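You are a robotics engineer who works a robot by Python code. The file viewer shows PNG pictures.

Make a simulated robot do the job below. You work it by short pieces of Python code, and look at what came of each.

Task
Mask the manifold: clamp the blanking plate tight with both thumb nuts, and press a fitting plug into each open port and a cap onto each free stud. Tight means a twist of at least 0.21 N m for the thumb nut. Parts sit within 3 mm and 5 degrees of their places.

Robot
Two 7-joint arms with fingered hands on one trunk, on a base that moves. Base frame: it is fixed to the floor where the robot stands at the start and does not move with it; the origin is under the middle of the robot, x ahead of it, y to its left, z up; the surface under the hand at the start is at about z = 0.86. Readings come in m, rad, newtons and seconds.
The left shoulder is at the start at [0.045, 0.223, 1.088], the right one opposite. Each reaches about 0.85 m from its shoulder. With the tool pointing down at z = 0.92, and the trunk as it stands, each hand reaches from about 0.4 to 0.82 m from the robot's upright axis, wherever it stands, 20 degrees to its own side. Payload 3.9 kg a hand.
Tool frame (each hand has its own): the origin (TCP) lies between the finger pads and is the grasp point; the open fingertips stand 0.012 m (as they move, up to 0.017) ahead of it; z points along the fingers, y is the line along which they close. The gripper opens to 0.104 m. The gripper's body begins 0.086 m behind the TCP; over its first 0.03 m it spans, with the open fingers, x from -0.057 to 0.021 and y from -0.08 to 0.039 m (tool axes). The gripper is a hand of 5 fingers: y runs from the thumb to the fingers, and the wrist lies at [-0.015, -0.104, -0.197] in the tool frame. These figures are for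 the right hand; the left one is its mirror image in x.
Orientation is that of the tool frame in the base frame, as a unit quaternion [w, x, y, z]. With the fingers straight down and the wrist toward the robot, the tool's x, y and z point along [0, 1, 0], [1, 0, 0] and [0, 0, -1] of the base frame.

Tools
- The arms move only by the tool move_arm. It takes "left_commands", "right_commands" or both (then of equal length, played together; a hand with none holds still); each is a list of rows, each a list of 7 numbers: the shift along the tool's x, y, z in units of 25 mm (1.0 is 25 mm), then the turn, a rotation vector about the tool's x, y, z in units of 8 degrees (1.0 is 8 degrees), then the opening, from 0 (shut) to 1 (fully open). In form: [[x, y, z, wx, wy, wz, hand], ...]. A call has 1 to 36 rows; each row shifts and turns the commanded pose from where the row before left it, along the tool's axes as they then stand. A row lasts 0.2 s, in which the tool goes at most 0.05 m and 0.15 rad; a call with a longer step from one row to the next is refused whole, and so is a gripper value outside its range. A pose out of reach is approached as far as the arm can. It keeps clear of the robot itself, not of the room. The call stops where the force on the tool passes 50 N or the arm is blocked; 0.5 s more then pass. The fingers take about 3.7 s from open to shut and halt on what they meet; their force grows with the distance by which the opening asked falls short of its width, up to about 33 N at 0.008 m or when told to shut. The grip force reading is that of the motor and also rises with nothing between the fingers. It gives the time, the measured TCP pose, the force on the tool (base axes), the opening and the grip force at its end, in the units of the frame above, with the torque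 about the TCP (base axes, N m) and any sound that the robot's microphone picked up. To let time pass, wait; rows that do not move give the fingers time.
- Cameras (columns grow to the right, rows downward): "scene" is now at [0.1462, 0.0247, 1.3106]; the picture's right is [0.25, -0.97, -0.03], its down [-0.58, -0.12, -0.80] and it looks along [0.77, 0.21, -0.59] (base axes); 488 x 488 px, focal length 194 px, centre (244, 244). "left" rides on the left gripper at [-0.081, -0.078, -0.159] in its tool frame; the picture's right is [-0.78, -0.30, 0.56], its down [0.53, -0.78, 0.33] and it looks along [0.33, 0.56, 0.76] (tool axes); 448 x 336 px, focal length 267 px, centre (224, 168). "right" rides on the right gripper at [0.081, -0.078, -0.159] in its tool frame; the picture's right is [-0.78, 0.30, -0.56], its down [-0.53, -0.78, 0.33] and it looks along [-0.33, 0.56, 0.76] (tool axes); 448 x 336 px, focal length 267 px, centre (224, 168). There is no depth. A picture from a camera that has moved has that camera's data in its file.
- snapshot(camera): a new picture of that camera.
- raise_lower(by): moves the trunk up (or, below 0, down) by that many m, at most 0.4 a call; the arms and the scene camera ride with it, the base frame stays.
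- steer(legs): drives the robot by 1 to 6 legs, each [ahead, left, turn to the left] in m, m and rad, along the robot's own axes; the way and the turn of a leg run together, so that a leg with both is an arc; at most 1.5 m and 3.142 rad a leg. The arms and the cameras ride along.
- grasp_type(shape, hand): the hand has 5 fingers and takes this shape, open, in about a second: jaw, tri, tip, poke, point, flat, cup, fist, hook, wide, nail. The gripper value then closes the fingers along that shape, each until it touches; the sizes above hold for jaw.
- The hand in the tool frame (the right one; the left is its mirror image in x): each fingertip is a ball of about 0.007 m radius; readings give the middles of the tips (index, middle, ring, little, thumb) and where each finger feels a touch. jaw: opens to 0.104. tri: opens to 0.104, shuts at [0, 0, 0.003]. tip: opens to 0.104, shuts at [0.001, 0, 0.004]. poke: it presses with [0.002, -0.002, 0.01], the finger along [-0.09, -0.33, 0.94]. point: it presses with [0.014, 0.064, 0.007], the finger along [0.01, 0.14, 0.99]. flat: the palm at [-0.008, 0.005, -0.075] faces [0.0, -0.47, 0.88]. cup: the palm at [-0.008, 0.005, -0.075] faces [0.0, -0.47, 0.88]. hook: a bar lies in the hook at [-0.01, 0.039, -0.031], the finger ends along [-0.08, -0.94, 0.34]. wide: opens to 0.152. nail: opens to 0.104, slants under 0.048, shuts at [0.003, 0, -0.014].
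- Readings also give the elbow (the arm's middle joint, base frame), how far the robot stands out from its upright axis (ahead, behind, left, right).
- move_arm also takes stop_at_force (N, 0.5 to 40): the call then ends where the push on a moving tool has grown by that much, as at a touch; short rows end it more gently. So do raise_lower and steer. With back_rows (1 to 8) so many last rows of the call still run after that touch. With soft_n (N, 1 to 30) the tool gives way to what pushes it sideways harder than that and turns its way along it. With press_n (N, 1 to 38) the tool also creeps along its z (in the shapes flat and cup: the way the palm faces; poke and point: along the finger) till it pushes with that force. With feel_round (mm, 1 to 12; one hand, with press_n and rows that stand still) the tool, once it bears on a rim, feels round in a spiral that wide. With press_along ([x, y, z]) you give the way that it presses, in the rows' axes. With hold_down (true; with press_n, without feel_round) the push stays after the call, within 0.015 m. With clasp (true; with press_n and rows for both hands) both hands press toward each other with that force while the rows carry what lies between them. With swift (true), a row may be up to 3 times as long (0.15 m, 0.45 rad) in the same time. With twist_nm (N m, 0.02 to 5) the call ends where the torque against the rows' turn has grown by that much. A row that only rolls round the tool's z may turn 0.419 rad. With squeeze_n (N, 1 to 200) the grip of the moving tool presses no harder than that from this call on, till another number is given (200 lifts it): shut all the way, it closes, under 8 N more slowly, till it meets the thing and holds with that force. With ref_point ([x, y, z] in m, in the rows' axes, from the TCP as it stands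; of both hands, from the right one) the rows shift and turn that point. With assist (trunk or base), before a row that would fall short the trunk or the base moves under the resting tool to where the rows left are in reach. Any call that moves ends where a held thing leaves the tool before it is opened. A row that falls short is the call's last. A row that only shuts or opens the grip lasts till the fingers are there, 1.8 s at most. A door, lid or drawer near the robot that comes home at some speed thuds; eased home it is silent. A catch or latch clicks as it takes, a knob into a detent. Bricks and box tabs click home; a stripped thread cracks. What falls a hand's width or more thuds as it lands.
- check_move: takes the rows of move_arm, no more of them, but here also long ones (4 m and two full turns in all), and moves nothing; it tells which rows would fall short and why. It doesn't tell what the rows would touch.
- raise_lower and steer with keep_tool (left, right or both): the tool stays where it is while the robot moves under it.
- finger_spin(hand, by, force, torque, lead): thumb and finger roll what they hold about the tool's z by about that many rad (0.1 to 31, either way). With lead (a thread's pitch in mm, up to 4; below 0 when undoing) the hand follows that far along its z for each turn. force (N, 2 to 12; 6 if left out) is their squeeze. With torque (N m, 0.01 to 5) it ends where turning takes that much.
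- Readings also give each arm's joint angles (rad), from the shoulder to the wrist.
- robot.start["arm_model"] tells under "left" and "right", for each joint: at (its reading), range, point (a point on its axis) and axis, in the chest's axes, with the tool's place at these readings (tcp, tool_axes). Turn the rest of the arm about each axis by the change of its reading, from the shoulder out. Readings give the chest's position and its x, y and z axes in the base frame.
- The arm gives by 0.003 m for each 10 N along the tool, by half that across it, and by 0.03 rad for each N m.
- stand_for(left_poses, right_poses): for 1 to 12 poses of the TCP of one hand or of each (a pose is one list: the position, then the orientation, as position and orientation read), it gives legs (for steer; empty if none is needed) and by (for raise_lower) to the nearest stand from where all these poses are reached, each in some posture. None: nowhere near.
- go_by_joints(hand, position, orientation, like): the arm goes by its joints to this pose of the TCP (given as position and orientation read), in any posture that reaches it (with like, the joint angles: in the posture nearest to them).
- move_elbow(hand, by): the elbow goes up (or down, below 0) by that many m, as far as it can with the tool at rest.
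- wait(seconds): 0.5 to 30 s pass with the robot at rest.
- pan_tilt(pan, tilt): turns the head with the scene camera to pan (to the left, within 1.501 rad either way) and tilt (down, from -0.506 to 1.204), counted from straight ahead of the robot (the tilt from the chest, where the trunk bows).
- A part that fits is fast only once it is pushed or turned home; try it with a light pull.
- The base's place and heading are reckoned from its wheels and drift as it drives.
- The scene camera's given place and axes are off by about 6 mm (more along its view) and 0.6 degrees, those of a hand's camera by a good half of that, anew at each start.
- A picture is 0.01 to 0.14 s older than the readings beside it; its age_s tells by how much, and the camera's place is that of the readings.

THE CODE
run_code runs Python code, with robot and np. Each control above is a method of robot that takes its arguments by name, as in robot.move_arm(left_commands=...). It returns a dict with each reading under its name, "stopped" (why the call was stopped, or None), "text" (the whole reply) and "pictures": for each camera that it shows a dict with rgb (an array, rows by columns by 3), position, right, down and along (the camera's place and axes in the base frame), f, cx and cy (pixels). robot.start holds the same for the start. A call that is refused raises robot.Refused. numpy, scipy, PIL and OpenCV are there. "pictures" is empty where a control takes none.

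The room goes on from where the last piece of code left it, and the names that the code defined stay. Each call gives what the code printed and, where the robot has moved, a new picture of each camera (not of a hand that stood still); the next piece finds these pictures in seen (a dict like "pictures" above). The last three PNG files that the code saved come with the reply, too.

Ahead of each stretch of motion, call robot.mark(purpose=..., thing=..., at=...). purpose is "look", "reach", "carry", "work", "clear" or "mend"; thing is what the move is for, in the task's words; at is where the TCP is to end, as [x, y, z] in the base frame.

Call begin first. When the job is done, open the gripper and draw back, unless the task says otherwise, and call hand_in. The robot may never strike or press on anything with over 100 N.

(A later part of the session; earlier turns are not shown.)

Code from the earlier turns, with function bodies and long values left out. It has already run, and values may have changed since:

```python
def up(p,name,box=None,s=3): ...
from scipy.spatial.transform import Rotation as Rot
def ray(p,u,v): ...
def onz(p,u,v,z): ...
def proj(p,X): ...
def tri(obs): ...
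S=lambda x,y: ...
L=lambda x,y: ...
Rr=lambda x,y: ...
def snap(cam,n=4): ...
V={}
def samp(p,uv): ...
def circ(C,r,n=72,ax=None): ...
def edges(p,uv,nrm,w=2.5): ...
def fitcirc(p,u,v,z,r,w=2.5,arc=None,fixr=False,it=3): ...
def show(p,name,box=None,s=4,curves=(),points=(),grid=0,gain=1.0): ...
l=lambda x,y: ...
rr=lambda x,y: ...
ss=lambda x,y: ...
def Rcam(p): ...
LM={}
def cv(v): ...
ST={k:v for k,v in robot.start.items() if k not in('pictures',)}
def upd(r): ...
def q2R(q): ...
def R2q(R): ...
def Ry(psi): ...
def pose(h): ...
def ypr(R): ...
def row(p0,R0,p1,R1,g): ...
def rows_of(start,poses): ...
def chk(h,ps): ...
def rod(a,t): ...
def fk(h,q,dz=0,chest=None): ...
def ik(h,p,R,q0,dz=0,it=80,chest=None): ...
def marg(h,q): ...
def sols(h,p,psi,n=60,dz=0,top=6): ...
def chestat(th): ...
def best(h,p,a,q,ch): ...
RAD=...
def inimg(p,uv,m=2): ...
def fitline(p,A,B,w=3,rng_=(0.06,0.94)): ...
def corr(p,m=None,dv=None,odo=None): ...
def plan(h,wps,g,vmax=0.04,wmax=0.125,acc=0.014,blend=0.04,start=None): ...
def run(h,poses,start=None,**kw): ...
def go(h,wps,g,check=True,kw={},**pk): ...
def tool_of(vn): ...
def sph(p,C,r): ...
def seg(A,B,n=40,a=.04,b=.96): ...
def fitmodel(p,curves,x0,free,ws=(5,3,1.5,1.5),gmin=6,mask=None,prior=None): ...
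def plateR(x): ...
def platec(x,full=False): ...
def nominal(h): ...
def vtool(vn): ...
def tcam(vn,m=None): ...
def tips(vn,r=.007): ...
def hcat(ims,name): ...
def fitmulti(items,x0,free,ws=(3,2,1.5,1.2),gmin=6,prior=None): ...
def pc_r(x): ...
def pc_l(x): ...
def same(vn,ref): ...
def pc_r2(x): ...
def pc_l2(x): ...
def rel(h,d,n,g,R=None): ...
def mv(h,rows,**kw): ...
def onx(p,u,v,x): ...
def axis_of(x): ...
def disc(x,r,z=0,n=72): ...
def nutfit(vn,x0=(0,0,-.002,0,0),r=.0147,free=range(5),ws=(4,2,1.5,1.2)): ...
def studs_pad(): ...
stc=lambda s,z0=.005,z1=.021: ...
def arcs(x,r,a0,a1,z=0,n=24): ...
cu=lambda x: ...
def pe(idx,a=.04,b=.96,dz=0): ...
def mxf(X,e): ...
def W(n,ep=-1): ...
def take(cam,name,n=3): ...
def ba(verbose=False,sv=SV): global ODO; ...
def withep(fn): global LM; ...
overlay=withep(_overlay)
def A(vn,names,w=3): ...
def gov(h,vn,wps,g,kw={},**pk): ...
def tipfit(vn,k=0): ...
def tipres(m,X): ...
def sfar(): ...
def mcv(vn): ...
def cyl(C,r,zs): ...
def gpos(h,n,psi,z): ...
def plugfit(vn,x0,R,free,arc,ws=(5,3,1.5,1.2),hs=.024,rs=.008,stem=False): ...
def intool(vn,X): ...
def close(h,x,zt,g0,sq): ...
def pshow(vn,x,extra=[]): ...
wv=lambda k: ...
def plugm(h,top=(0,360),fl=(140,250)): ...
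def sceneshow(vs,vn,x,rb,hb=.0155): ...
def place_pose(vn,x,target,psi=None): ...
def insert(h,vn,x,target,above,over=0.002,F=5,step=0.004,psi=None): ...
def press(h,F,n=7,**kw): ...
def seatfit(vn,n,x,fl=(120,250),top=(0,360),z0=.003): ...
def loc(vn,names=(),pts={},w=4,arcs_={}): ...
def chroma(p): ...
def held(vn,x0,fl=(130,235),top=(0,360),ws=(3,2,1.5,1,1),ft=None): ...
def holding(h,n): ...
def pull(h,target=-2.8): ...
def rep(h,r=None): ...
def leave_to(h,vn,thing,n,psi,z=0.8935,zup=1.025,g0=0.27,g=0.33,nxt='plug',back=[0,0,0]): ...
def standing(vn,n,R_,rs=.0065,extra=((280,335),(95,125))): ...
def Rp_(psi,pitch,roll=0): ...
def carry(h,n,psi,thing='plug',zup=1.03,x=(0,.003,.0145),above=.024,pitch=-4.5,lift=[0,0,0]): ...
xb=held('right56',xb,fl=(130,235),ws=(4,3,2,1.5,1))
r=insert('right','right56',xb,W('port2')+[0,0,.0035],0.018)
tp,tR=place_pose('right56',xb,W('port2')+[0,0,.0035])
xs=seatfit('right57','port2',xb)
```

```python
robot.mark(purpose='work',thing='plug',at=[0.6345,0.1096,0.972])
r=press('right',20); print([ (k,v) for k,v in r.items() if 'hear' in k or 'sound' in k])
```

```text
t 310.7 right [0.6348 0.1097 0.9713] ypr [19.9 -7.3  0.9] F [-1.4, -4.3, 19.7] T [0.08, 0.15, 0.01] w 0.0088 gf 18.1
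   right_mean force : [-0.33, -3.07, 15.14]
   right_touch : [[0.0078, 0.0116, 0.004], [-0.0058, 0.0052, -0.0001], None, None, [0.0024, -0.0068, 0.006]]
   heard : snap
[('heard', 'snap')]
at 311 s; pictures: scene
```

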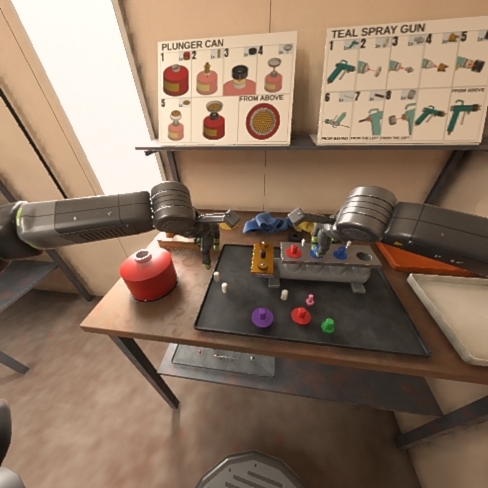

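```python
pull('right'); take('right','right58'); loc('right58',['r1s']); xs=seatfit('right58','port2',xb); pshow('right58',xs).save('a.png')
```

```text
t 311.6 right [0.6345 0.1086 0.9724] ypr [20.  -7.   0.8] F [-2.3, -2.8, 7.8] T [0.03, 0.13, -0.05] w 0.0087 gf 18.1
   right_mean force : [-3.2, -2.9, 9.51]
   right_touch : [[0.0086, 0.0112, 0.0041], [-0.0049, 0.0054, -0.0003], None, None, [0.0017, -0.0051, 0.0045]]
t 312.5 right [0.6356 0.1094 0.973 ] ypr [20.  -6.6  0.4] F [-0.8, -1.8, -3.8] T [0.04, -0.01, -0.02] w 0.0075 gf 18.6
   right_mean force : [-2.22, -2.26, -2.52]
   right_touch : [[0.0085, 0.011, 0.004], [-0.0049, 0.0036, -0.0001], None, None, [0.0013, -0.0035, 0.0023]]
pull [-2.22, -2.26, -2.52] [-0.8, -1.8, -3.8] rise 1.7
right58 loc [-1.5  0.5 -0.1 -0.1 -0.1 -0. ] {'r1s': [-0.1, 0.0]} [0.6346 0.1097 0.9722]
fit n [80] med 0.05 sd [0.4  9.58 8.45 0.13 0.19]
port2 flange top above the face 4.6 mm tilt [-1.3 -1.5] off [-0.2  0. ]
at 313 s; pictures: scene, a.png
```

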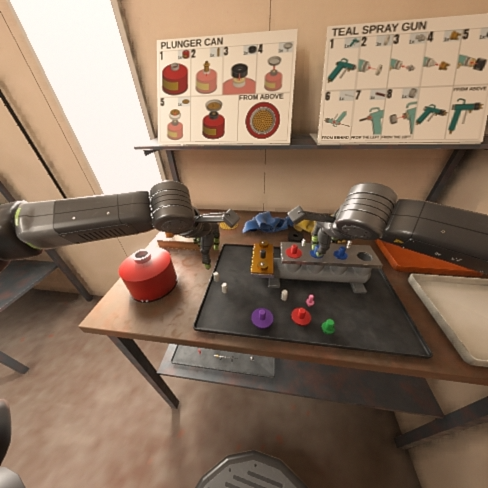

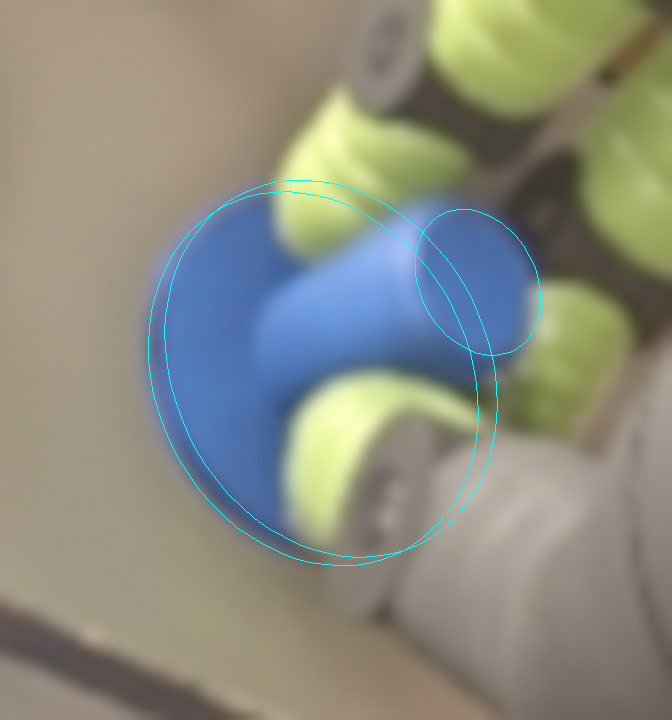

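```python
r=leave_to('right','right58','plug','red2f',20)
take('right','right59'); xr=standing('right59','red2f',.0222); pshow('right59',xr).save('a.png')
```

```text
t 314.5 right [0.6349 0.1099 0.9733] ypr [20.1 -6.5  0.3] F [-0.5, 0.5, 0.0] T [-0.01, 0.01, 0.01] w 0.0299 gf 0.2
   right_mean force : [-0.09, -1.0, -0.07]
t 317.6 right [0.4854 0.0995 0.8949] ypr [20.  -0.4  0. ] F [-0.3, 0.0, -0.2] T [0.03, 0.0, 0.02] w 0.0341 gf 0.1
fit n [87] med 0.2 sd [0.08 0.09]
map [-0.0001  0.0035  0.0148] seen [-0.001   0.0039  0.0148]
at 318 s; pictures: scene, right, a.png
```

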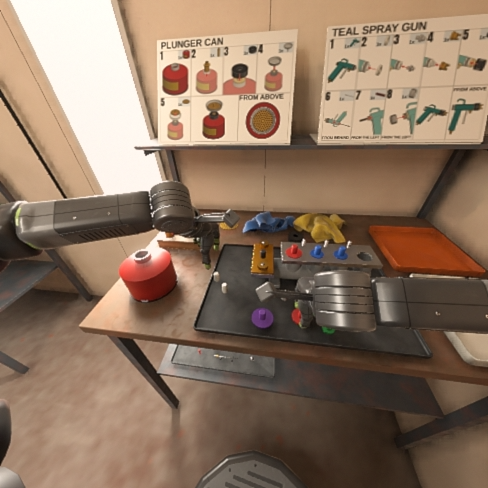

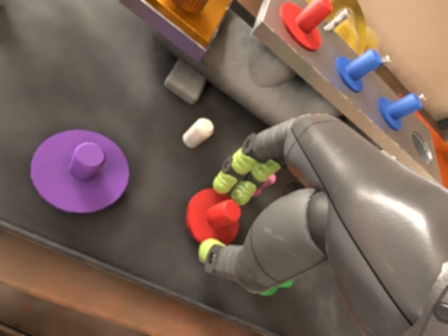

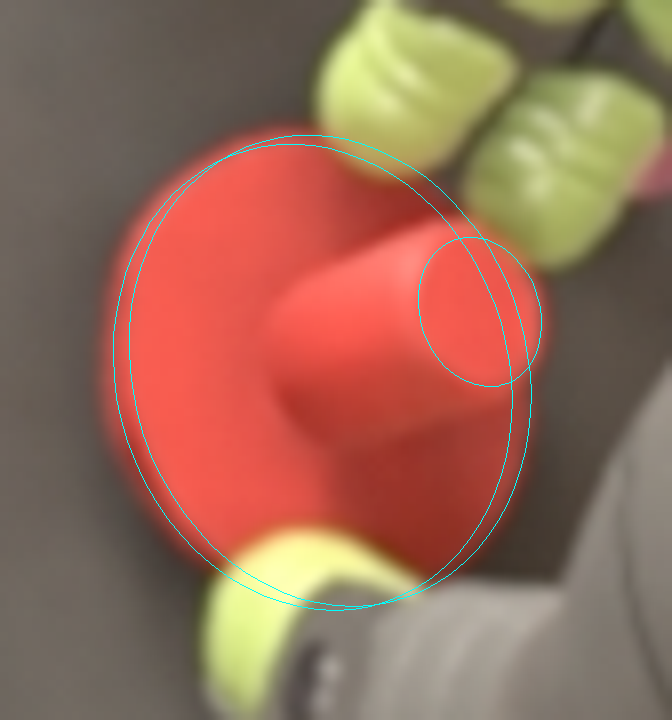

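```python
r=close('right',xr,0.0145,0.25,18); holding('right',3)
r=carry('right','port4',20)
take('right','right60'); xr2=held('right60',xr); pshow('right60',xr2).save('a.png')
```

```text
t 319.8 right [0.4862 0.0972 0.8936] ypr [20.  -0.4  0. ] F [-0.5, -0.3, 0.4] T [-0.01, 0.0, -0.02] w 0.0089 gf 12.7
   right_touch : [[0.0062, 0.0066, 0.0038], [-0.0046, 0.0037, 0.0039], None, None, [0.0005, -0.0081, 0.003]]
t 323.6 right [ 0.6837 -0.0015  0.9947] ypr [20.1 -4.5  0. ] F [-0.9, -0.4, 0.5] T [0.0, 0.04, -0.01] w 0.0062 gf 13.0
   right_touch : [[0.0074, 0.0061, 0.0044], [-0.0049, 0.0038, 0.0044], None, None, [0.0014, -0.0078, 0.0029]]
fit n [80] med 0.18 sd [ 0.13  0.26 11.16  7.06]
right60 held [ 0.001  -0.0004  0.0148] tilt [5.2 0.4]
at 324 s; pictures: scene, right, a.png
```

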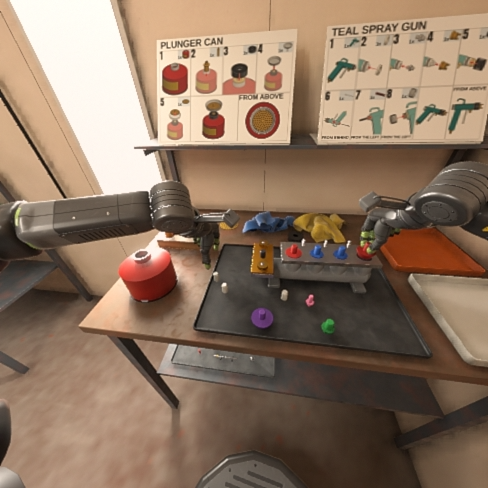

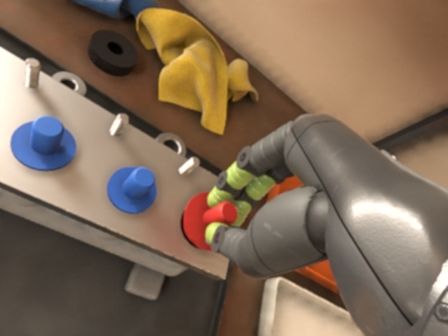

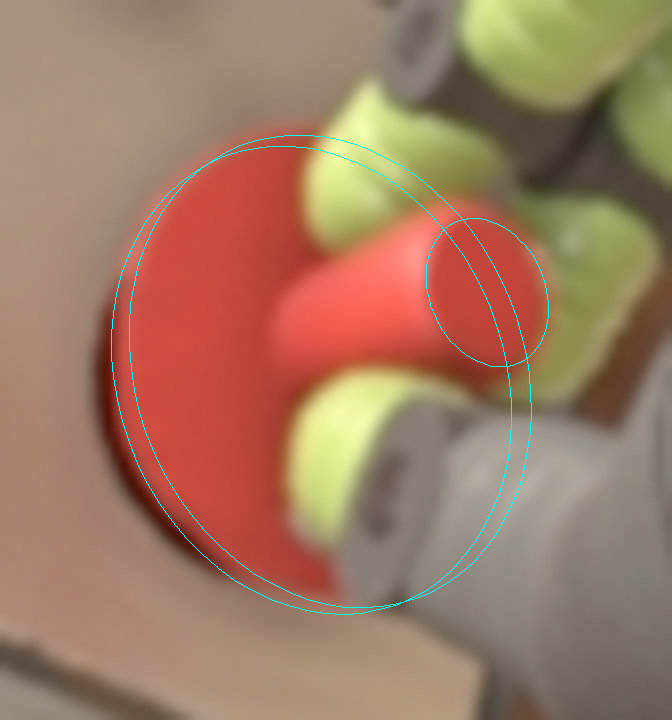

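```python
loc('right60',['b2s','b3s'])
xr2=held('right60',xr2,fl=(115,265),ws=(2,1.5,1,1))
overlay('right60','a.png',(0,40,260,300),4)
pshow('right60',xr2).save('b.png')
```

```text
right60 loc [-1.1 -1.  -0.8  0.2 -0.3 -0.3] {'b2s': [-0.8, 0.0], 'b3s': [0.7, -0.1]} [0.6834 0.0007 0.9937]
fit n [80] med 0.17 sd [0.13 0.18 8.1  6.8 ]
right60 held [0.001  0.0003 0.0148] tilt [3.5 0.4]
at 324 s; pictures: a.png, b.png
```

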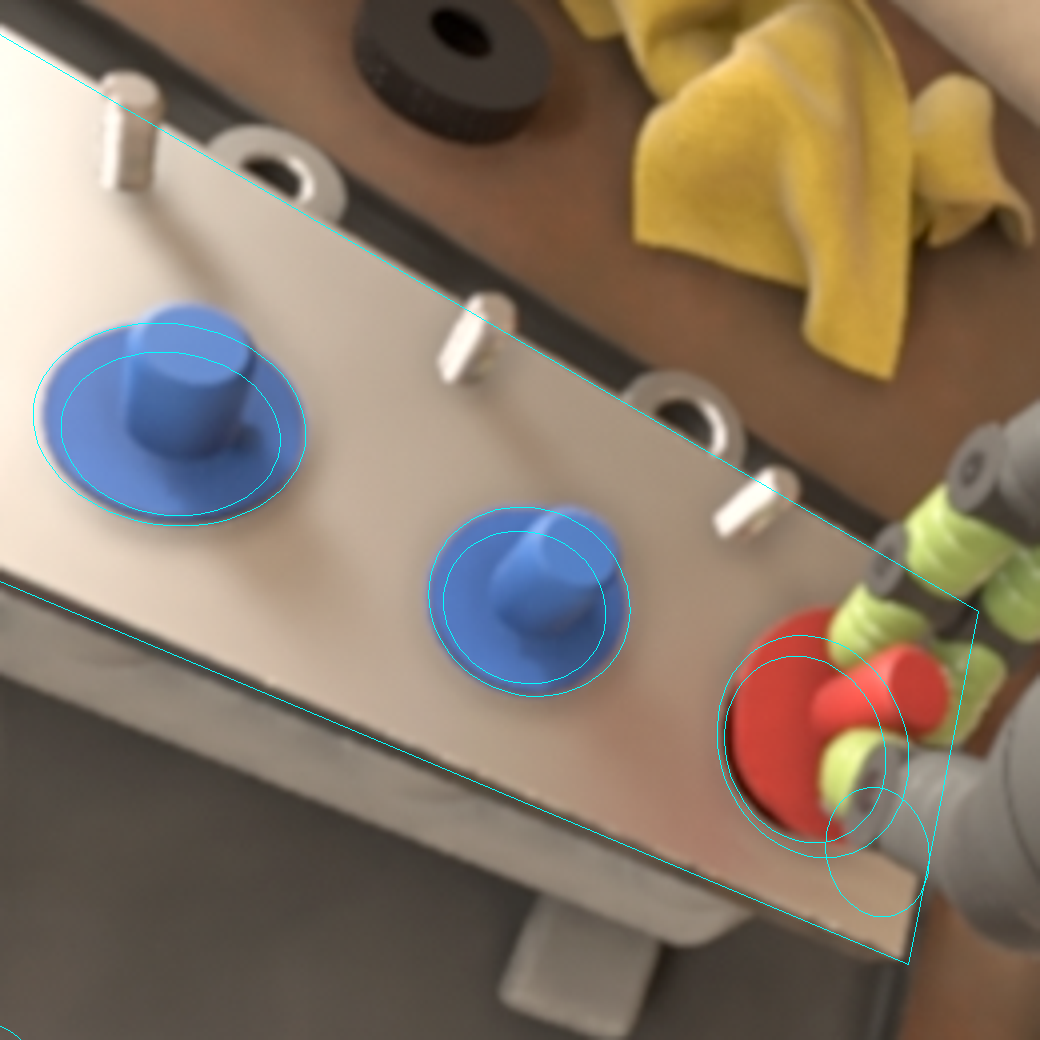

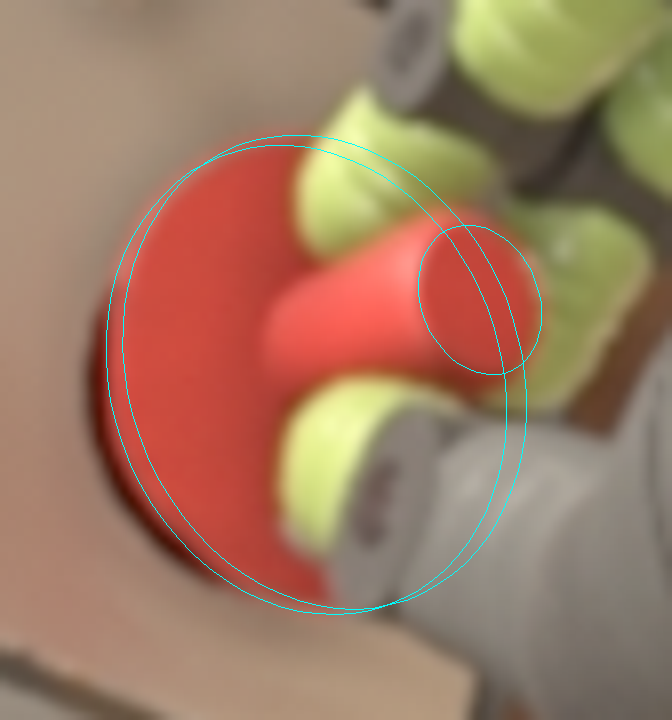

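```python
r=insert('right','right60',xr2,W('port4')+[0,0,.0035],0.018)
tp,tR=place_pose('right60',xr2,W('port4')+[0,0,.0035]); gap=(pose('right')[0]-tp)*1000; print('gap',gap)
assert gap[2]<7.5
robot.mark(purpose='work',thing='plug',at=[float(k) for k in tp])
r=press('right',20)
```

```text
seated TCP [ 0.6872 -0.0019  0.9753]
t 325.4 right [ 0.6877 -0.0029  0.9756] ypr [20.2 -3.6 -0.3] F [1.6, 0.7, 1.7] T [0.0, -0.02, 0.0] w 0.0062 gf 13.6
   right_touch : [[0.0057, 0.0073, 0.004], [-0.0054, 0.004, 0.0055], None, None, [-0.0001, -0.008, 0.0031]]
gap [ 0.4675 -1.0402  0.3087]
t 326.9 right [ 0.6872 -0.0036  0.9734] ypr [20.  -4.2 -0. ] F [-1.3, -1.5, 19.0] T [0.02, 0.08, 0.01] w 0.0062 gf 18.3
   right_mean force : [-0.33, -1.27, 14.62]
   right_touch : [[0.0056, 0.0075, 0.0044], [-0.0058, 0.0035, 0.003], None, None, [-0.0003, -0.0079, 0.0038]]
   heard : snap
at 327 s; pictures: scene, right
```

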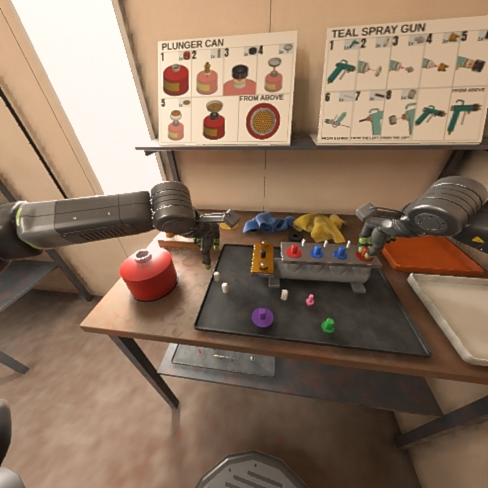

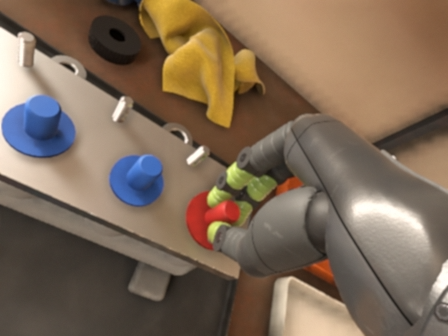

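```python
pull('right'); take('right','right61'); loc('right61',['b2s','b3s']); xs=seatfit('right61','port4',xr2); pshow('right61',xs).save('a.png')
for n in ['greenf','yellowf','boss1','boss2','s1','s2','s3','cap1','cap2','cap3','tc1','tc2','tc3','tc4','pc1','pc2','pc3','pc4','pinkf']: print(n,W(n))
```

```text
t 327.8 right [ 0.6876 -0.0021  0.9745] ypr [20.1 -3.9  0.1] F [-4.2, -0.2, 10.6] T [0.02, 0.01, -0.01] w 0.0057 gf 17.7
   right_mean force : [-2.83, -1.01, 10.53]
   right_touch : [[0.0064, 0.0067, 0.0039], [-0.0055, 0.003, 0.0029], None, None, [-0.0002, -0.0069, 0.0031]]
t 328.7 right [ 0.6872 -0.0021  0.9764] ypr [20.1 -3.3 -0.2] F [-3.4, -0.9, -3.6] T [0.05, -0.01, -0.01] w 0.0046 gf 17.8
   right_mean force : [-1.94, -1.08, -2.38]
   right_touch : [[0.0068, 0.0066, 0.004], [-0.0054, 0.0031, 0.0028], None, None, [-0.0005, -0.0073, 0.0036]]
pull [-1.94, -1.08, -2.38] [-3.4, -0.9, -3.6] rise 3.0
right61 loc [-0.3 -1.  -0.5  0.2 -0.1 -0.2] {'b2s': [-0.4, 0.0], 'b3s': [0.5, -0.1]} [ 0.6873 -0.0009  0.9756]
fit n [80] med 0.11 sd [0.55 9.53 8.95 0.16 0.22]
port4 flange top above the face 5.3 mm tilt [-0.8 -1.5] off [0.4 0.3]
greenf [0.4885 0.0383 0.8788]
yellowf [ 0.8049 -0.0292  0.8787]
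boss1 [0.7076 0.1715 0.9142]
boss2 [0.7518 0.0701 0.9142]
s1 [0.661  0.1564 0.9567]
s2 [0.6855 0.0994 0.9567]
s3 [0.7099 0.0424 0.9567]
cap1 [0.4986 0.3633 0.8885]
cap2 [0.4745 0.3167 0.8885]
cap3 [0.5301 0.1583 0.8885]
tc1 [0.648  0.2205 0.957 ]
tc2 [0.5713 0.1878 0.957 ]
tc3 [ 0.6719 -0.0445  0.957 ]
tc4 [ 0.7488 -0.0114  0.957 ]
pc1 [0.6293 0.3012 0.9324]
pc2 [0.6533 0.2459 0.9324]
pc3 [0.5333 0.194  0.9324]
pc4 [0.509  0.2498 0.9324]
pinkf [0.5396 0.0927 0.8787]
at 329 s; pictures: scene, a.png
```

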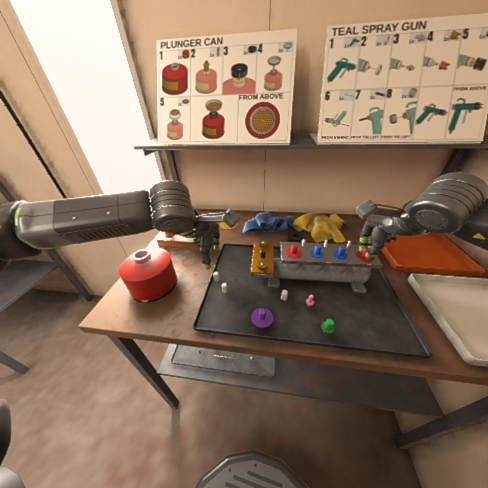

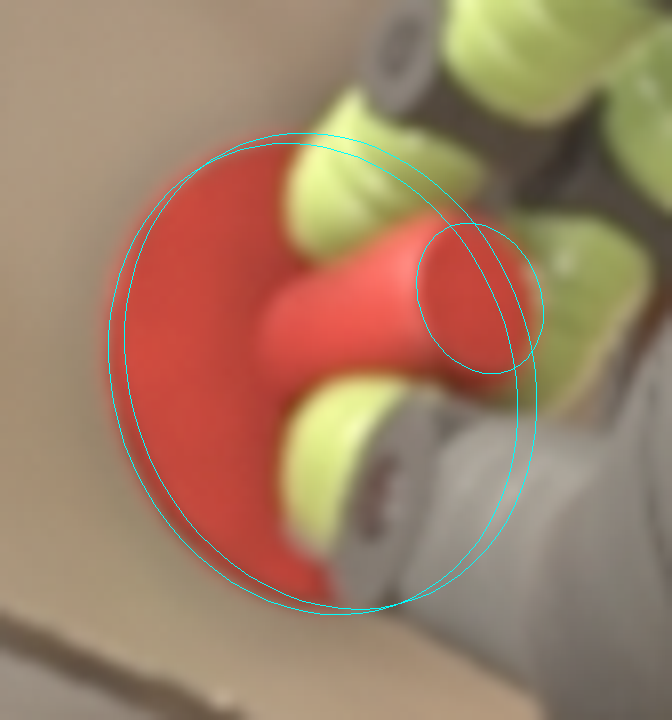

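```python
take('scene','scene61',6)
for k,v in V.items():
    if v['cam']=='scene':
        s=v.get('st',{})
        print(k,s.get('right_shape'),s.get('right_position'),s.get('right_gripper_width'),'|',s.get('left_shape'),s.get('left_position'),s.get('left_gripper_width'))
p=cv('scene61'); c=proj(p,pose('right')[0]); c2=proj(p,pose('left')[0])
hcat([show(p,None,(c[0]-25,c[1]-55,c[0]+45,c[1]+15),10,gain=1.6),show(p,None,(c2[0]-40,c2[1]-60,c2[0]+30,c2[1]+10),10,gain=1.6)],'a.png')
show(cv('right61'),'b.png',(170,90,448,336),4,gain=1.4,grid=20)
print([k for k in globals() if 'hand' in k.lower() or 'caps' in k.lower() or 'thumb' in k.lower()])
```

```text
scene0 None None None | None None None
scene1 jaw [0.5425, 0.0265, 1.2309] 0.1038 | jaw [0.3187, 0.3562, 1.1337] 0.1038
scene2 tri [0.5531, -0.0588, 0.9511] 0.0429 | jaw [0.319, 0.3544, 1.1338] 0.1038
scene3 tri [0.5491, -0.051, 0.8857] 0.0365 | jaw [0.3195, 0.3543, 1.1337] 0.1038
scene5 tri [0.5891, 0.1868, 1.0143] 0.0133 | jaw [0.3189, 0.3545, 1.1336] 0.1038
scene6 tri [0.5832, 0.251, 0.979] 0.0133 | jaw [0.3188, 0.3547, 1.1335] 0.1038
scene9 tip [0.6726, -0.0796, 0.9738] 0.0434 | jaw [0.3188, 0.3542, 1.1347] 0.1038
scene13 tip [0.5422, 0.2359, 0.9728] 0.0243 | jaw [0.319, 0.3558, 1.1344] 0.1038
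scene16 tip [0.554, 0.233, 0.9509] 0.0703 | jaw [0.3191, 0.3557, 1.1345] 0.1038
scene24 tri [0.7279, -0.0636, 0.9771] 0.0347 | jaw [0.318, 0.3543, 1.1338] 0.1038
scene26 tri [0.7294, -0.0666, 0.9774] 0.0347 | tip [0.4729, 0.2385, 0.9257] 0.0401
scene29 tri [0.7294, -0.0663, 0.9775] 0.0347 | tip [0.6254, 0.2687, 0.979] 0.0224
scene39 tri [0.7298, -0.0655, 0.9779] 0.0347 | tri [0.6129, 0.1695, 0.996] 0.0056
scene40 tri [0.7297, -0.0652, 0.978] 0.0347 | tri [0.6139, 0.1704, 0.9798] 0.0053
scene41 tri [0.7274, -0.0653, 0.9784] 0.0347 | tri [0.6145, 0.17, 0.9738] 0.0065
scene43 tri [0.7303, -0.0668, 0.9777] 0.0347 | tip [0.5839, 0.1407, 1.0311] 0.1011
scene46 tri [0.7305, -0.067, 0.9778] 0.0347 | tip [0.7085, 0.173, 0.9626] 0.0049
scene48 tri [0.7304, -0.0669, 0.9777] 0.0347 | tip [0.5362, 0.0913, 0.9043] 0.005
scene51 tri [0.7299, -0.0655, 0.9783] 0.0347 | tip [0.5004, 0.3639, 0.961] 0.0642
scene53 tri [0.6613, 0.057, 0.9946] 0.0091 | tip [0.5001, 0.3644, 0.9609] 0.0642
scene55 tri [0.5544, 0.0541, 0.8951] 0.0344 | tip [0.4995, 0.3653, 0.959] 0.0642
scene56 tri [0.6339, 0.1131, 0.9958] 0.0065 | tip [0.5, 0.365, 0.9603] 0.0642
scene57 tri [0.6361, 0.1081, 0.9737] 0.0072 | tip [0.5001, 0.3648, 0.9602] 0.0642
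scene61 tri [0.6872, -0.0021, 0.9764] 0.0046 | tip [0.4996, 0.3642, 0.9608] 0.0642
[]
at 329 s; pictures: a.png, b.png
```

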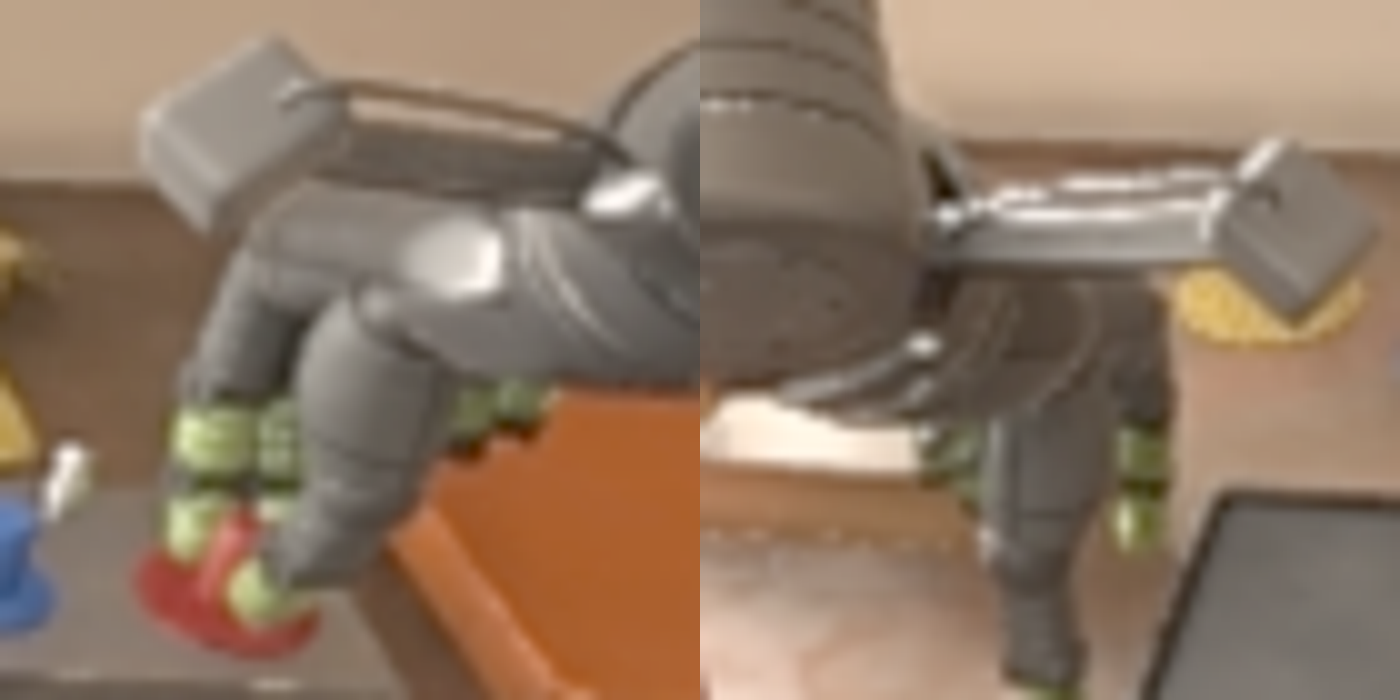

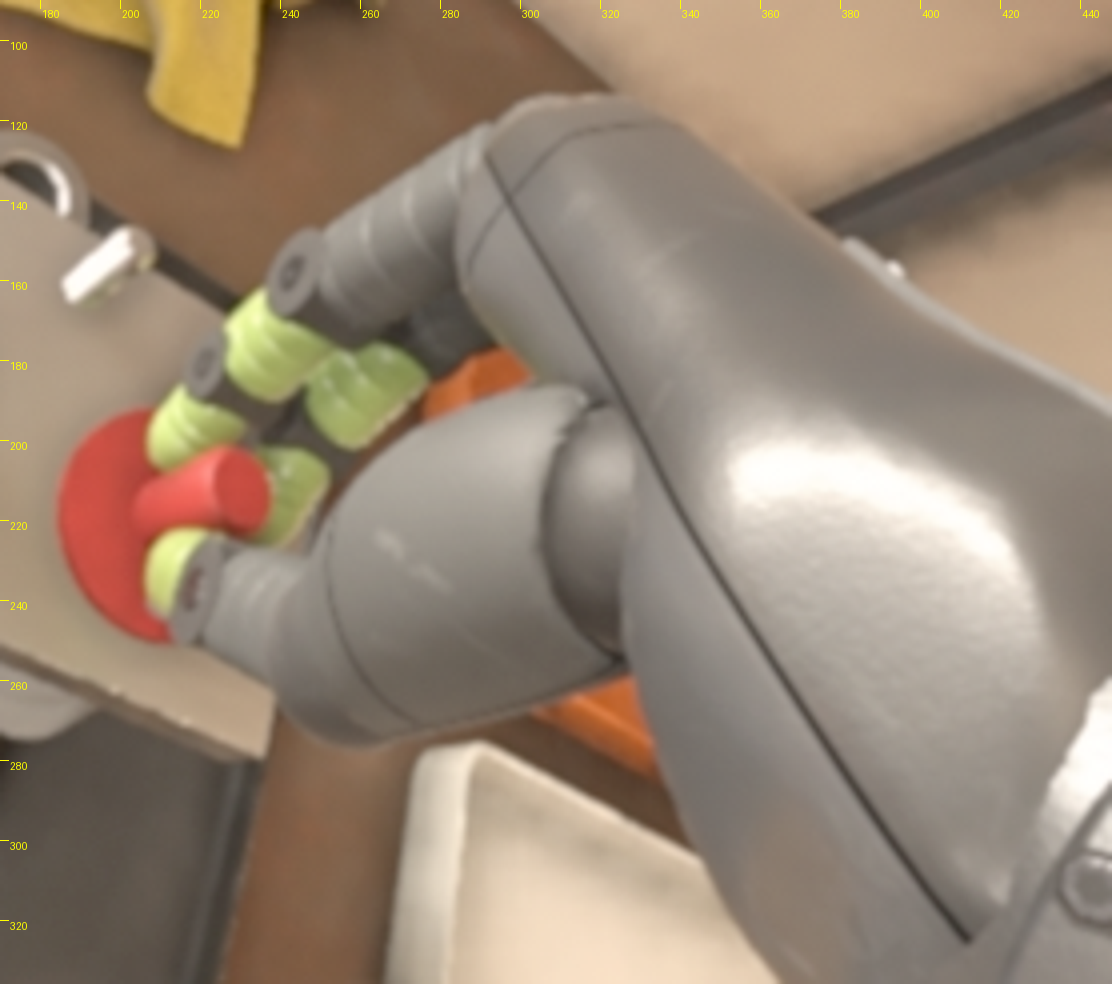

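```python
t=tcam('right61')
def ray(p,u,v): return np.array(p['along'])+(u-p['cx'])/p['f']*np.array(p['right'])+(v-p['cy'])/p['f']*np.array(p['down'])
def onx(p,u,v,x): d=ray(p,u,v); return np.array(p['position'])+d*(x-p['position'][0])/d[0]
for n,uv,xs_ in [('IP disc',(219,237),(.008,.011)),('MCP',(258,256),(-.003,0,.004)),('CMC',(325,222),(-.003,0,.005)),('idx DIP disc',(221,181),(.015,.019)),('idx PIP disc',(243,158),(.017,.021))]:
    print(n,[onx(t,*uv,x) for x in xs_])
def scam(sv,h):
    p=dict(cv(sv)); s=V[sv]['st']; q=s[h+'_orientation']; R=Rot.from_quat([q[1],q[2],q[3],q[0]]).inv(); 
    p['position']=R.apply(np.array(p['position'])-s[h+'_position'])
    for k in ['right','down','along']: p[k]=R.apply(p[k])
    if h=='left':
        for k in ['position','right','down','along']: p[k]=p[k]*[-1,1,1]
    return p
ims=[]
for sv,h in [('scene61','right'),('scene26','right'),('scene5','right'),('scene13','right'),('scene46','left'),('scene2','right')]:
    p=scam(sv,h); c=proj(p,np.array([-.015,0,-.04])); print(sv,p['position'])
    tips=np.array(V[sv]['st'][h+'_fingertips'])*([-1,1,1] if h=='left' else 1)
    ims.append(show(p,None,(c[0]-28,c[1]-28,c[0]+28,c[1]+28),9,points=proj(p,tips),gain=1.6))
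hcat(ims[:3],'a.png'); hcat(ims[3:],'b.png')
for k,v in V.items():
    if v['cam'] in('left','right') and 'st' in v:
        o='right' if v['cam']=='left' else 'left'; X=np.array(v['st'][o+'_position']); p=cv(k)
        z=(X-p['position'])@p['along']; u=proj(p,X)
        if z>0 and -20<u[0]<468 and 0<u[1]<336: print(k,u,v['st'][o+'_shape'])
```

```text
IP disc [array([ 0.008 , -0.0214, -0.0177]), array([ 0.011 , -0.0237, -0.0234])]
MCP [array([-0.003 , -0.0307, -0.0445]), array([ 0.    , -0.0324, -0.0485]), array([ 0.004 , -0.0346, -0.0538])]
CMC [array([-0.003 , -0.019 , -0.0844]), array([ 0.    , -0.0211, -0.087 ]), array([ 0.005 , -0.0246, -0.0913])]
idx DIP disc [array([ 0.015 ,  0.0197, -0.0069]), array([ 0.019 ,  0.0138, -0.0161])]
idx PIP disc [array([ 0.017 ,  0.0279, -0.0317]), array([ 0.021 ,  0.0212, -0.0395])]
scene61 [ 0.2444 -0.4193 -0.3571]
scene26 [ 0.2413 -0.5665 -0.3223]
scene5 [ 0.2443 -0.4073 -0.2961]
scene13 [ 0.2031 -0.398  -0.3369]
scene46 [ 0.284  -0.4411 -0.3473]
scene2 [-0.1064 -0.4288 -0.3567]
left6 [331.4804  40.3542] tri
left7 [334.6284  51.6754] tri
left8 [339.2269   3.7273] tri
left13 [352.4458  58.2266] tip
left14 [356.2364  64.6834] tip
left15 [355.8134  65.7766] tip
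left16 [354.9348  61.3248] tip
left17 [353.0749  53.4118] tri
left18 [356.2582  67.1092] tri
left19 [356.3767  68.9099] tri
left22 [355.3366  67.6922] tri
left23 [353.9977  68.4535] tri
at 329 s; pictures: a.png, b.png
```

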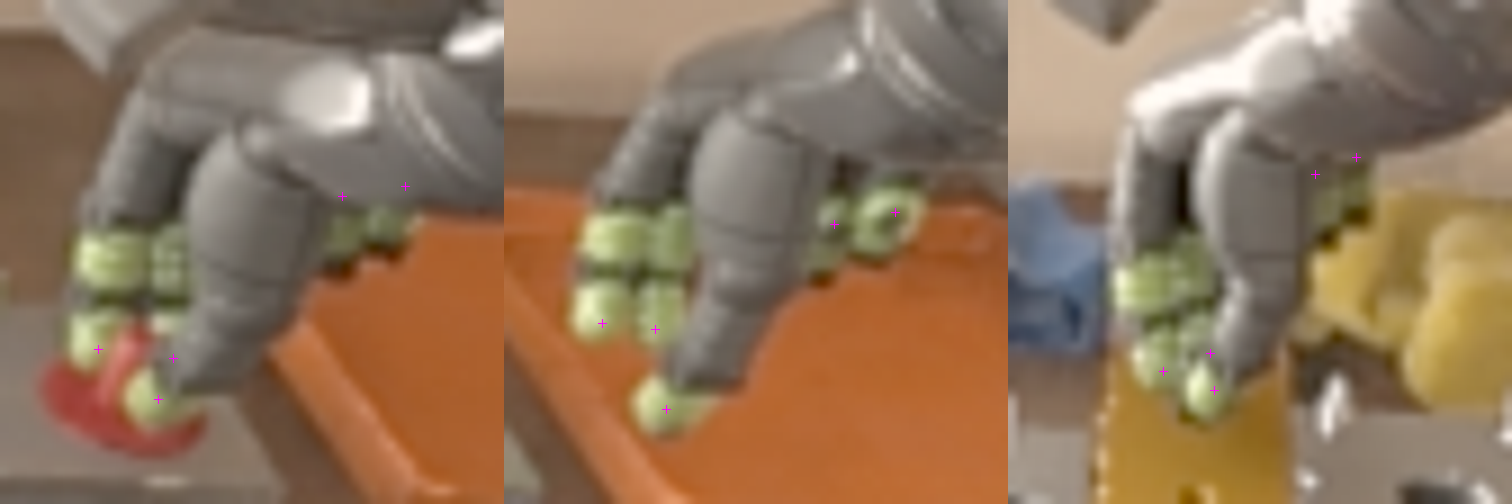

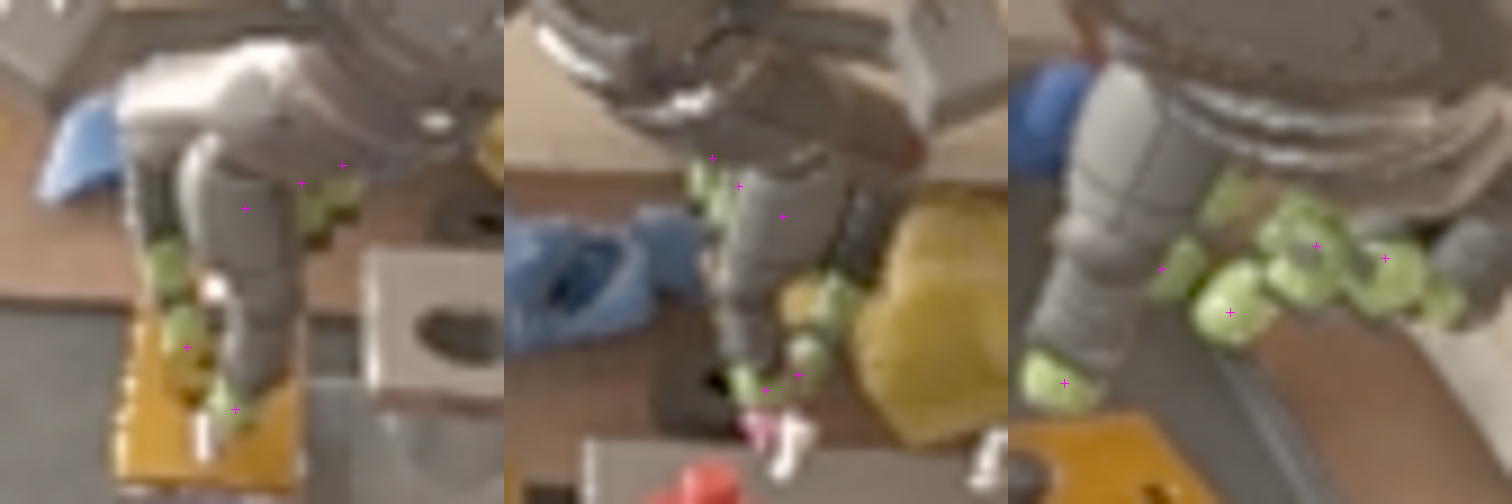

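```python
ims=[]
for sv in ['left6','left8','left13','left17','left18','left23']:
    p=scam(sv,'right'); c=proj(p,np.array([-.015,0,-.03])); print(sv,p['position'],V[sv]['st']['right_gripper_width'],V[sv]['st']['right_fingertips'])
    tips=np.array(V[sv]['st']['right_fingertips'])
    ims.append(show(p,None,(c[0]-45,c[1]-45,c[0]+45,c[1]+45),6,points=proj(p,tips),gain=1.6))
hcat(ims[:3],'a.png'); hcat(ims[3:],'b.png')
for k in ['right59','right61','scene2','scene26']: print(k,V[k]['st']['right_gripper_width'],V[k]['st']['right_fingertips'])
```

```text
left6 [ 0.2414 -0.1947 -0.3178] 0.0133 [[0.0081, 0.0124, 0.0036], [-0.01, 0.0158, 0.0027], [-0.0253, -0.0034, -0.0662], [-0.0366, -0.0054, -0.0705], [0.0006, -0.0067, 0.0004]]
left8 [ 0.2472 -0.1997 -0.2662] 0.0383 [[0.008, 0.0262, 0.0042], [-0.0088, 0.0258, 0.0041], [-0.0254, -0.0071, -0.0569], [-0.0363, -0.0084, -0.0625], [0.0002, -0.0264, 0.0032]]
left13 [ 0.2239 -0.1584 -0.3199] 0.0243 [[-0.0006, 0.0192, 0.0046], [-0.0075, -0.003, -0.0596], [-0.0251, -0.0045, -0.065], [-0.0373, -0.0068, -0.0694], [0.0003, -0.0178, 0.0033]]
left17 [ 0.2229 -0.1647 -0.308 ] 0.038 [[0.009, 0.025, 0.0045], [-0.0092, 0.0267, 0.0037], [-0.0244, -0.0065, -0.0563], [-0.036, -0.0084, -0.0625], [0.0001, -0.0278, 0.0032]]
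left18 [ 0.2226 -0.1641 -0.337 ] 0.0187 [[0.0092, 0.0171, 0.0041], [-0.0093, 0.0178, 0.0031], [-0.0247, -0.0064, -0.0649], [-0.0374, -0.0075, -0.0702], [-0.0014, -0.0164, 0.0023]]
left23 [ 0.083  -0.2605 -0.3351] 0.0171 [[0.0083, 0.0132, 0.0034], [-0.0164, 0.0181, 0.0033], [-0.0252, -0.0026, -0.0658], [-0.037, -0.0064, -0.0715], [-0.0031, -0.0148, 0.0015]]
right59 0.0341 [[0.0086, 0.0239, 0.004], [-0.0087, 0.0236, 0.004], [-0.0252, -0.007, -0.0552], [-0.0354, -0.0085, -0.0618], [-0.0001, -0.0251, 0.0027]]
right61 0.0046 [[0.0081, 0.0103, 0.0049], [-0.0101, 0.0054, 0.0021], [-0.0248, -0.0035, -0.0653], [-0.0368, -0.0056, -0.0711], [-0.0013, -0.012, 0.0031]]
scene2 0.0429 [[0.0091, 0.0295, 0.0034], [-0.0091, 0.0295, 0.0033], [-0.024, -0.0075, -0.0546], [-0.0358, -0.0077, -0.0613], [0.0, -0.0301, 0.0033]]
scene26 0.0347 [[0.0073, 0.024, 0.0041], [-0.008, 0.0245, 0.0041], [-0.0253, -0.0068, -0.0555], [-0.0374, -0.008, -0.062], [0.0002, -0.0252, 0.0037]]
at 329 s; pictures: a.png, b.png
```

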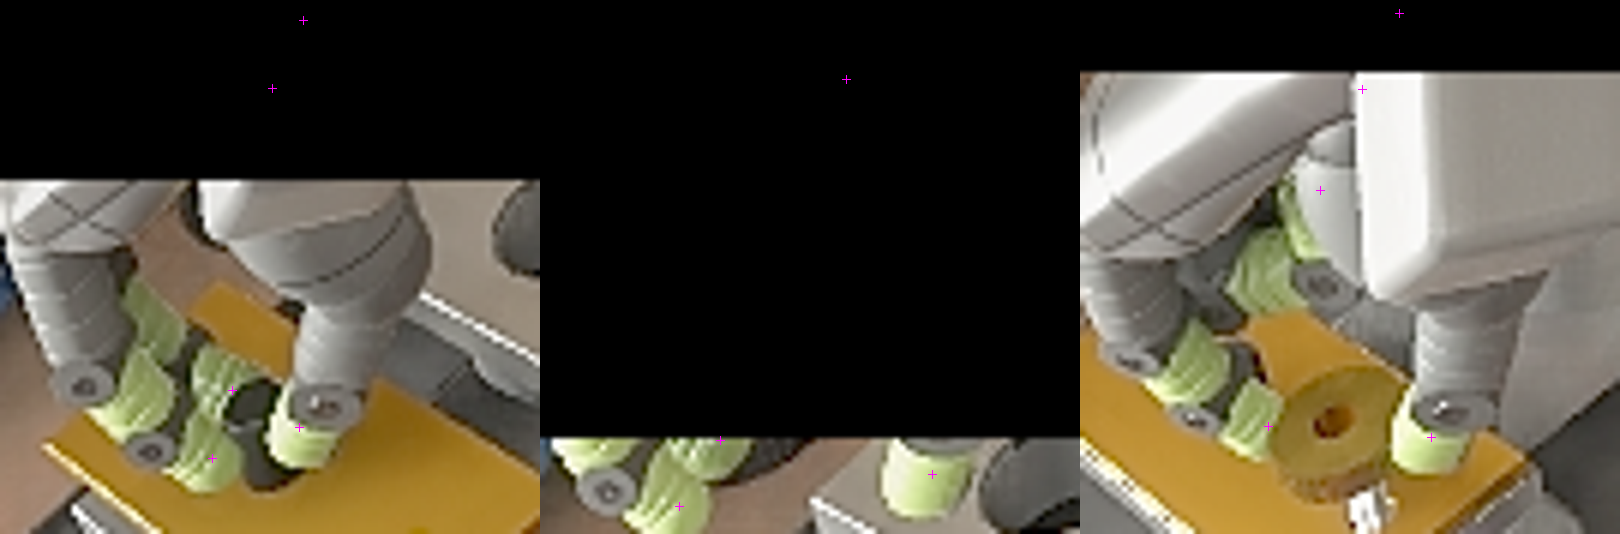

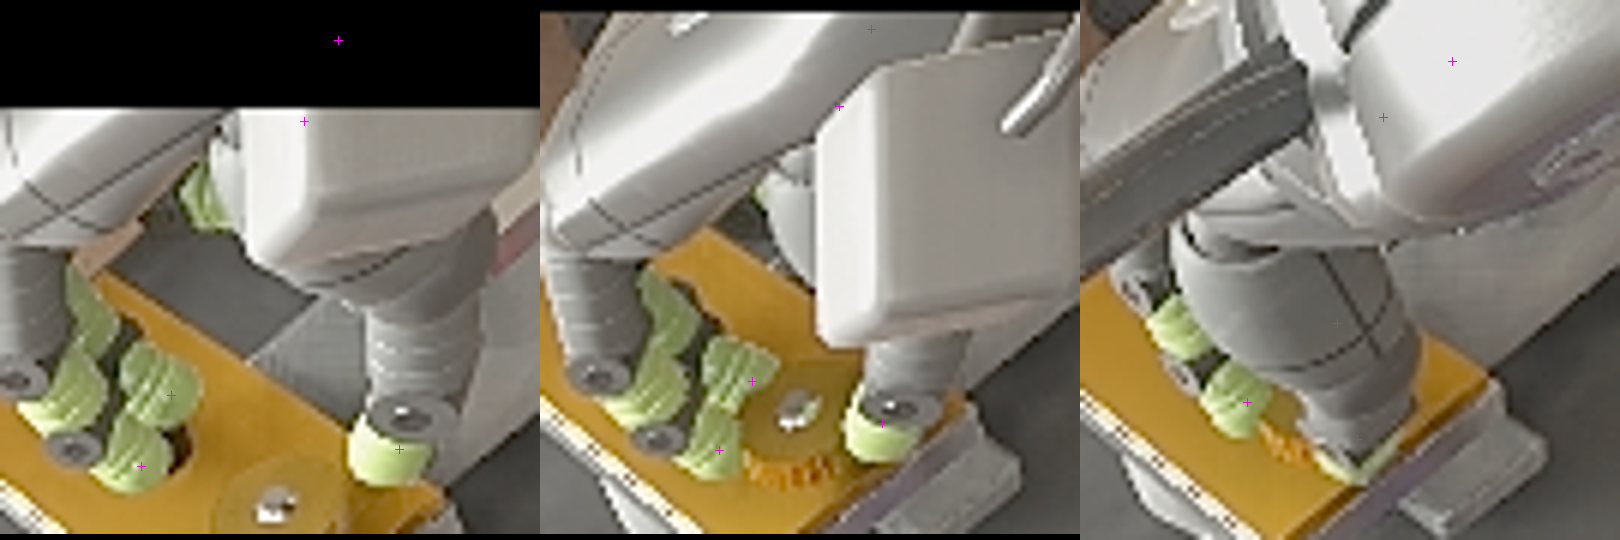

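```python
def pix(sv,dx,dy,s=6):
    p=scam(sv,'right'); c=proj(p,np.array([-.015,0,-.03])); return p,int(c[0]-45)+dx/s,int(c[1]-45)+dy/s
print('mid DIP',[onx(*pix('left13',240,287),x) for x in (-.001,.001,.003)])
print('mid PIP',[onx(*pix('left13',135,300),x) for x in (-.008,-.004)])
print('thumb IP',[onx(*pix('left6',325,405),x) for x in (.008,.01,.012)])
print('thumb MCP',[onx(*pix('left6',365,280),x) for x in (-.004,0,.004)])
print('idx DIP',[onx(*pix('left6',152,450),x) for x in (.016,.018)],'PIP',[onx(*pix('left6',82,385),x) for x in (.018,.02)])
def handm(tips):
    """spheres (centre, radius) for a right hand in shape tri/tip"""
    I,M,Rg,L,T=[np.array(k) for k in tips]; S=[]
    def cap(a,b,ra,rb,nm,n=7):
        for u in np.linspace(0,1,n): S.append((np.array(a)*(1-u)+np.array(b)*u,ra*(1-u)+rb*u,nm))
    dy=T[1]+.012
    IP=np.array([-.001,-.0225+dy*.8,-.020]); MC=np.array([-.002,-.031+dy*.5,-.047]); CM=np.array([-.002,-.021,-.087])
    cap(T,IP,.0078,.0105,'th1'); cap(IP,MC,.0105,.013,'th2'); cap(MC,(MC+CM)/2,.014,.018,'th3'); cap((MC+CM)/2,CM,.018,.016,'th4')
    for F,x0,nm in [(I,.012,'i'),(M,-.008,'m')]:
        if F[2]>-.02:
            d=F[1]-.01; D=np.array([F[0]*.8+x0*.2,.0185+d*.85,-.011]); P=np.array([F[0]*.5+x0*.5,.027+d*.6,-.034]); K=np.array([x0,.025,-.078])
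        else:
            D=F+[0,-.007,.018]; P=F+[0,.015,.028]; K=np.array([x0,.025,-.078])
        cap(F,D,.007,.0085,nm+'1'); cap(D,P,.0085,.0095,nm+'2'); cap(P,K,.0095,.011,nm+'3')
    for F,K,nm in [(Rg,[-.027,.022,-.080],'r'),(L,[-.046,.016,-.083],'l')]:
        D=F+[-.001,-.007,.018]; P=np.array([(F[0]+K[0])/2,F[1]+.015,min(F[2]+.028,K[2]+.043)])
        cap(F,D,.007,.0085,nm+'1'); cap(D,P,.0085,.0095,nm+'2'); cap(P,K,.0095,.011,nm+'3')
    for x in (.006,-.015,-.04): cap([x,.02,-.088],[x,-.035,-.115],.016,.02,'palm')
    S.append((np.array([.081,-.078,-.159]),.035,'cam'))
    return S
def sph(p,S):
    cs=[]
    for c,r_,nm in S:
        if nm=='cam': continue
        d=c-p['position']; d=d/np.linalg.norm(d); a=np.cross(d,[0,0,1.]); a/=np.linalg.norm(a); b=np.cross(d,a); th=np.linspace(0,2*np.pi,20)[:,None]
        cs.append(proj(p,c+r_*(np.cos(th)*a+np.sin(th)*b)))
    return cs
def outline(p,S):
    import cv2
    m=np.zeros((488*4,488*4),np.uint8)
    for c in sph(p,S): cv2.fillPoly(m,[np.round(c*4).astype(np.int32)],255)
    return [k[:,0]/4. for k in cv2.findContours(m,cv2.RETR_LIST,cv2.CHAIN_APPROX_SIMPLE)[0] if len(k)>3]
ims=[]
for sv in ['scene61','scene26','scene2']:
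    p=scam(sv,'right'); c=proj(p,np.array([-.015,0,-.04])); ims.append(show(p,None,(c[0]-28,c[1]-28,c[0]+28,c[1]+28),9,outline(p,handm(V[sv]['st']['right_fingertips'])),gain=1.6))
hcat(ims,'a.png'); ims=[]
for sv in ['left6','left13','left23']:
    p=scam(sv,'right'); c=proj(p,np.array([-.015,0,-.03])); ims.append(show(p,None,(c[0]-45,c[1]-45,c[0]+45,c[1]+45),6,outline(p,handm(V[sv]['st']['right_fingertips'])),gain=1.6))
hcat(ims,'b.png')
show(t,'c.png',(170,90,448,336),3,outline(t,handm(V['right61']['st']['right_fingertips'])),gain=1.4)
```

```text
mid DIP [array([-0.001 , -0.002 , -0.0413]), array([ 0.001 , -0.0034, -0.0437]), array([ 0.003 , -0.0048, -0.0462])]
mid PIP [array([-0.008 ,  0.027 , -0.0283]), array([-0.004 ,  0.0238, -0.0333])]
thumb IP [array([ 0.008 , -0.0201, -0.017 ]), array([ 0.01  , -0.0216, -0.0196]), array([ 0.012 , -0.0231, -0.0222])]
thumb MCP [array([-0.004 , -0.0275, -0.0394]), array([-0.    , -0.0302, -0.0439]), array([ 0.004 , -0.0329, -0.0485])]
idx DIP [array([ 0.016 ,  0.0205, -0.0088]), array([ 0.018 ,  0.0186, -0.0115])] PIP [array([ 0.018 ,  0.0299, -0.0326]), array([ 0.02  ,  0.0278, -0.0351])]
at 329 s; pictures: a.png, b.png, c.png
```

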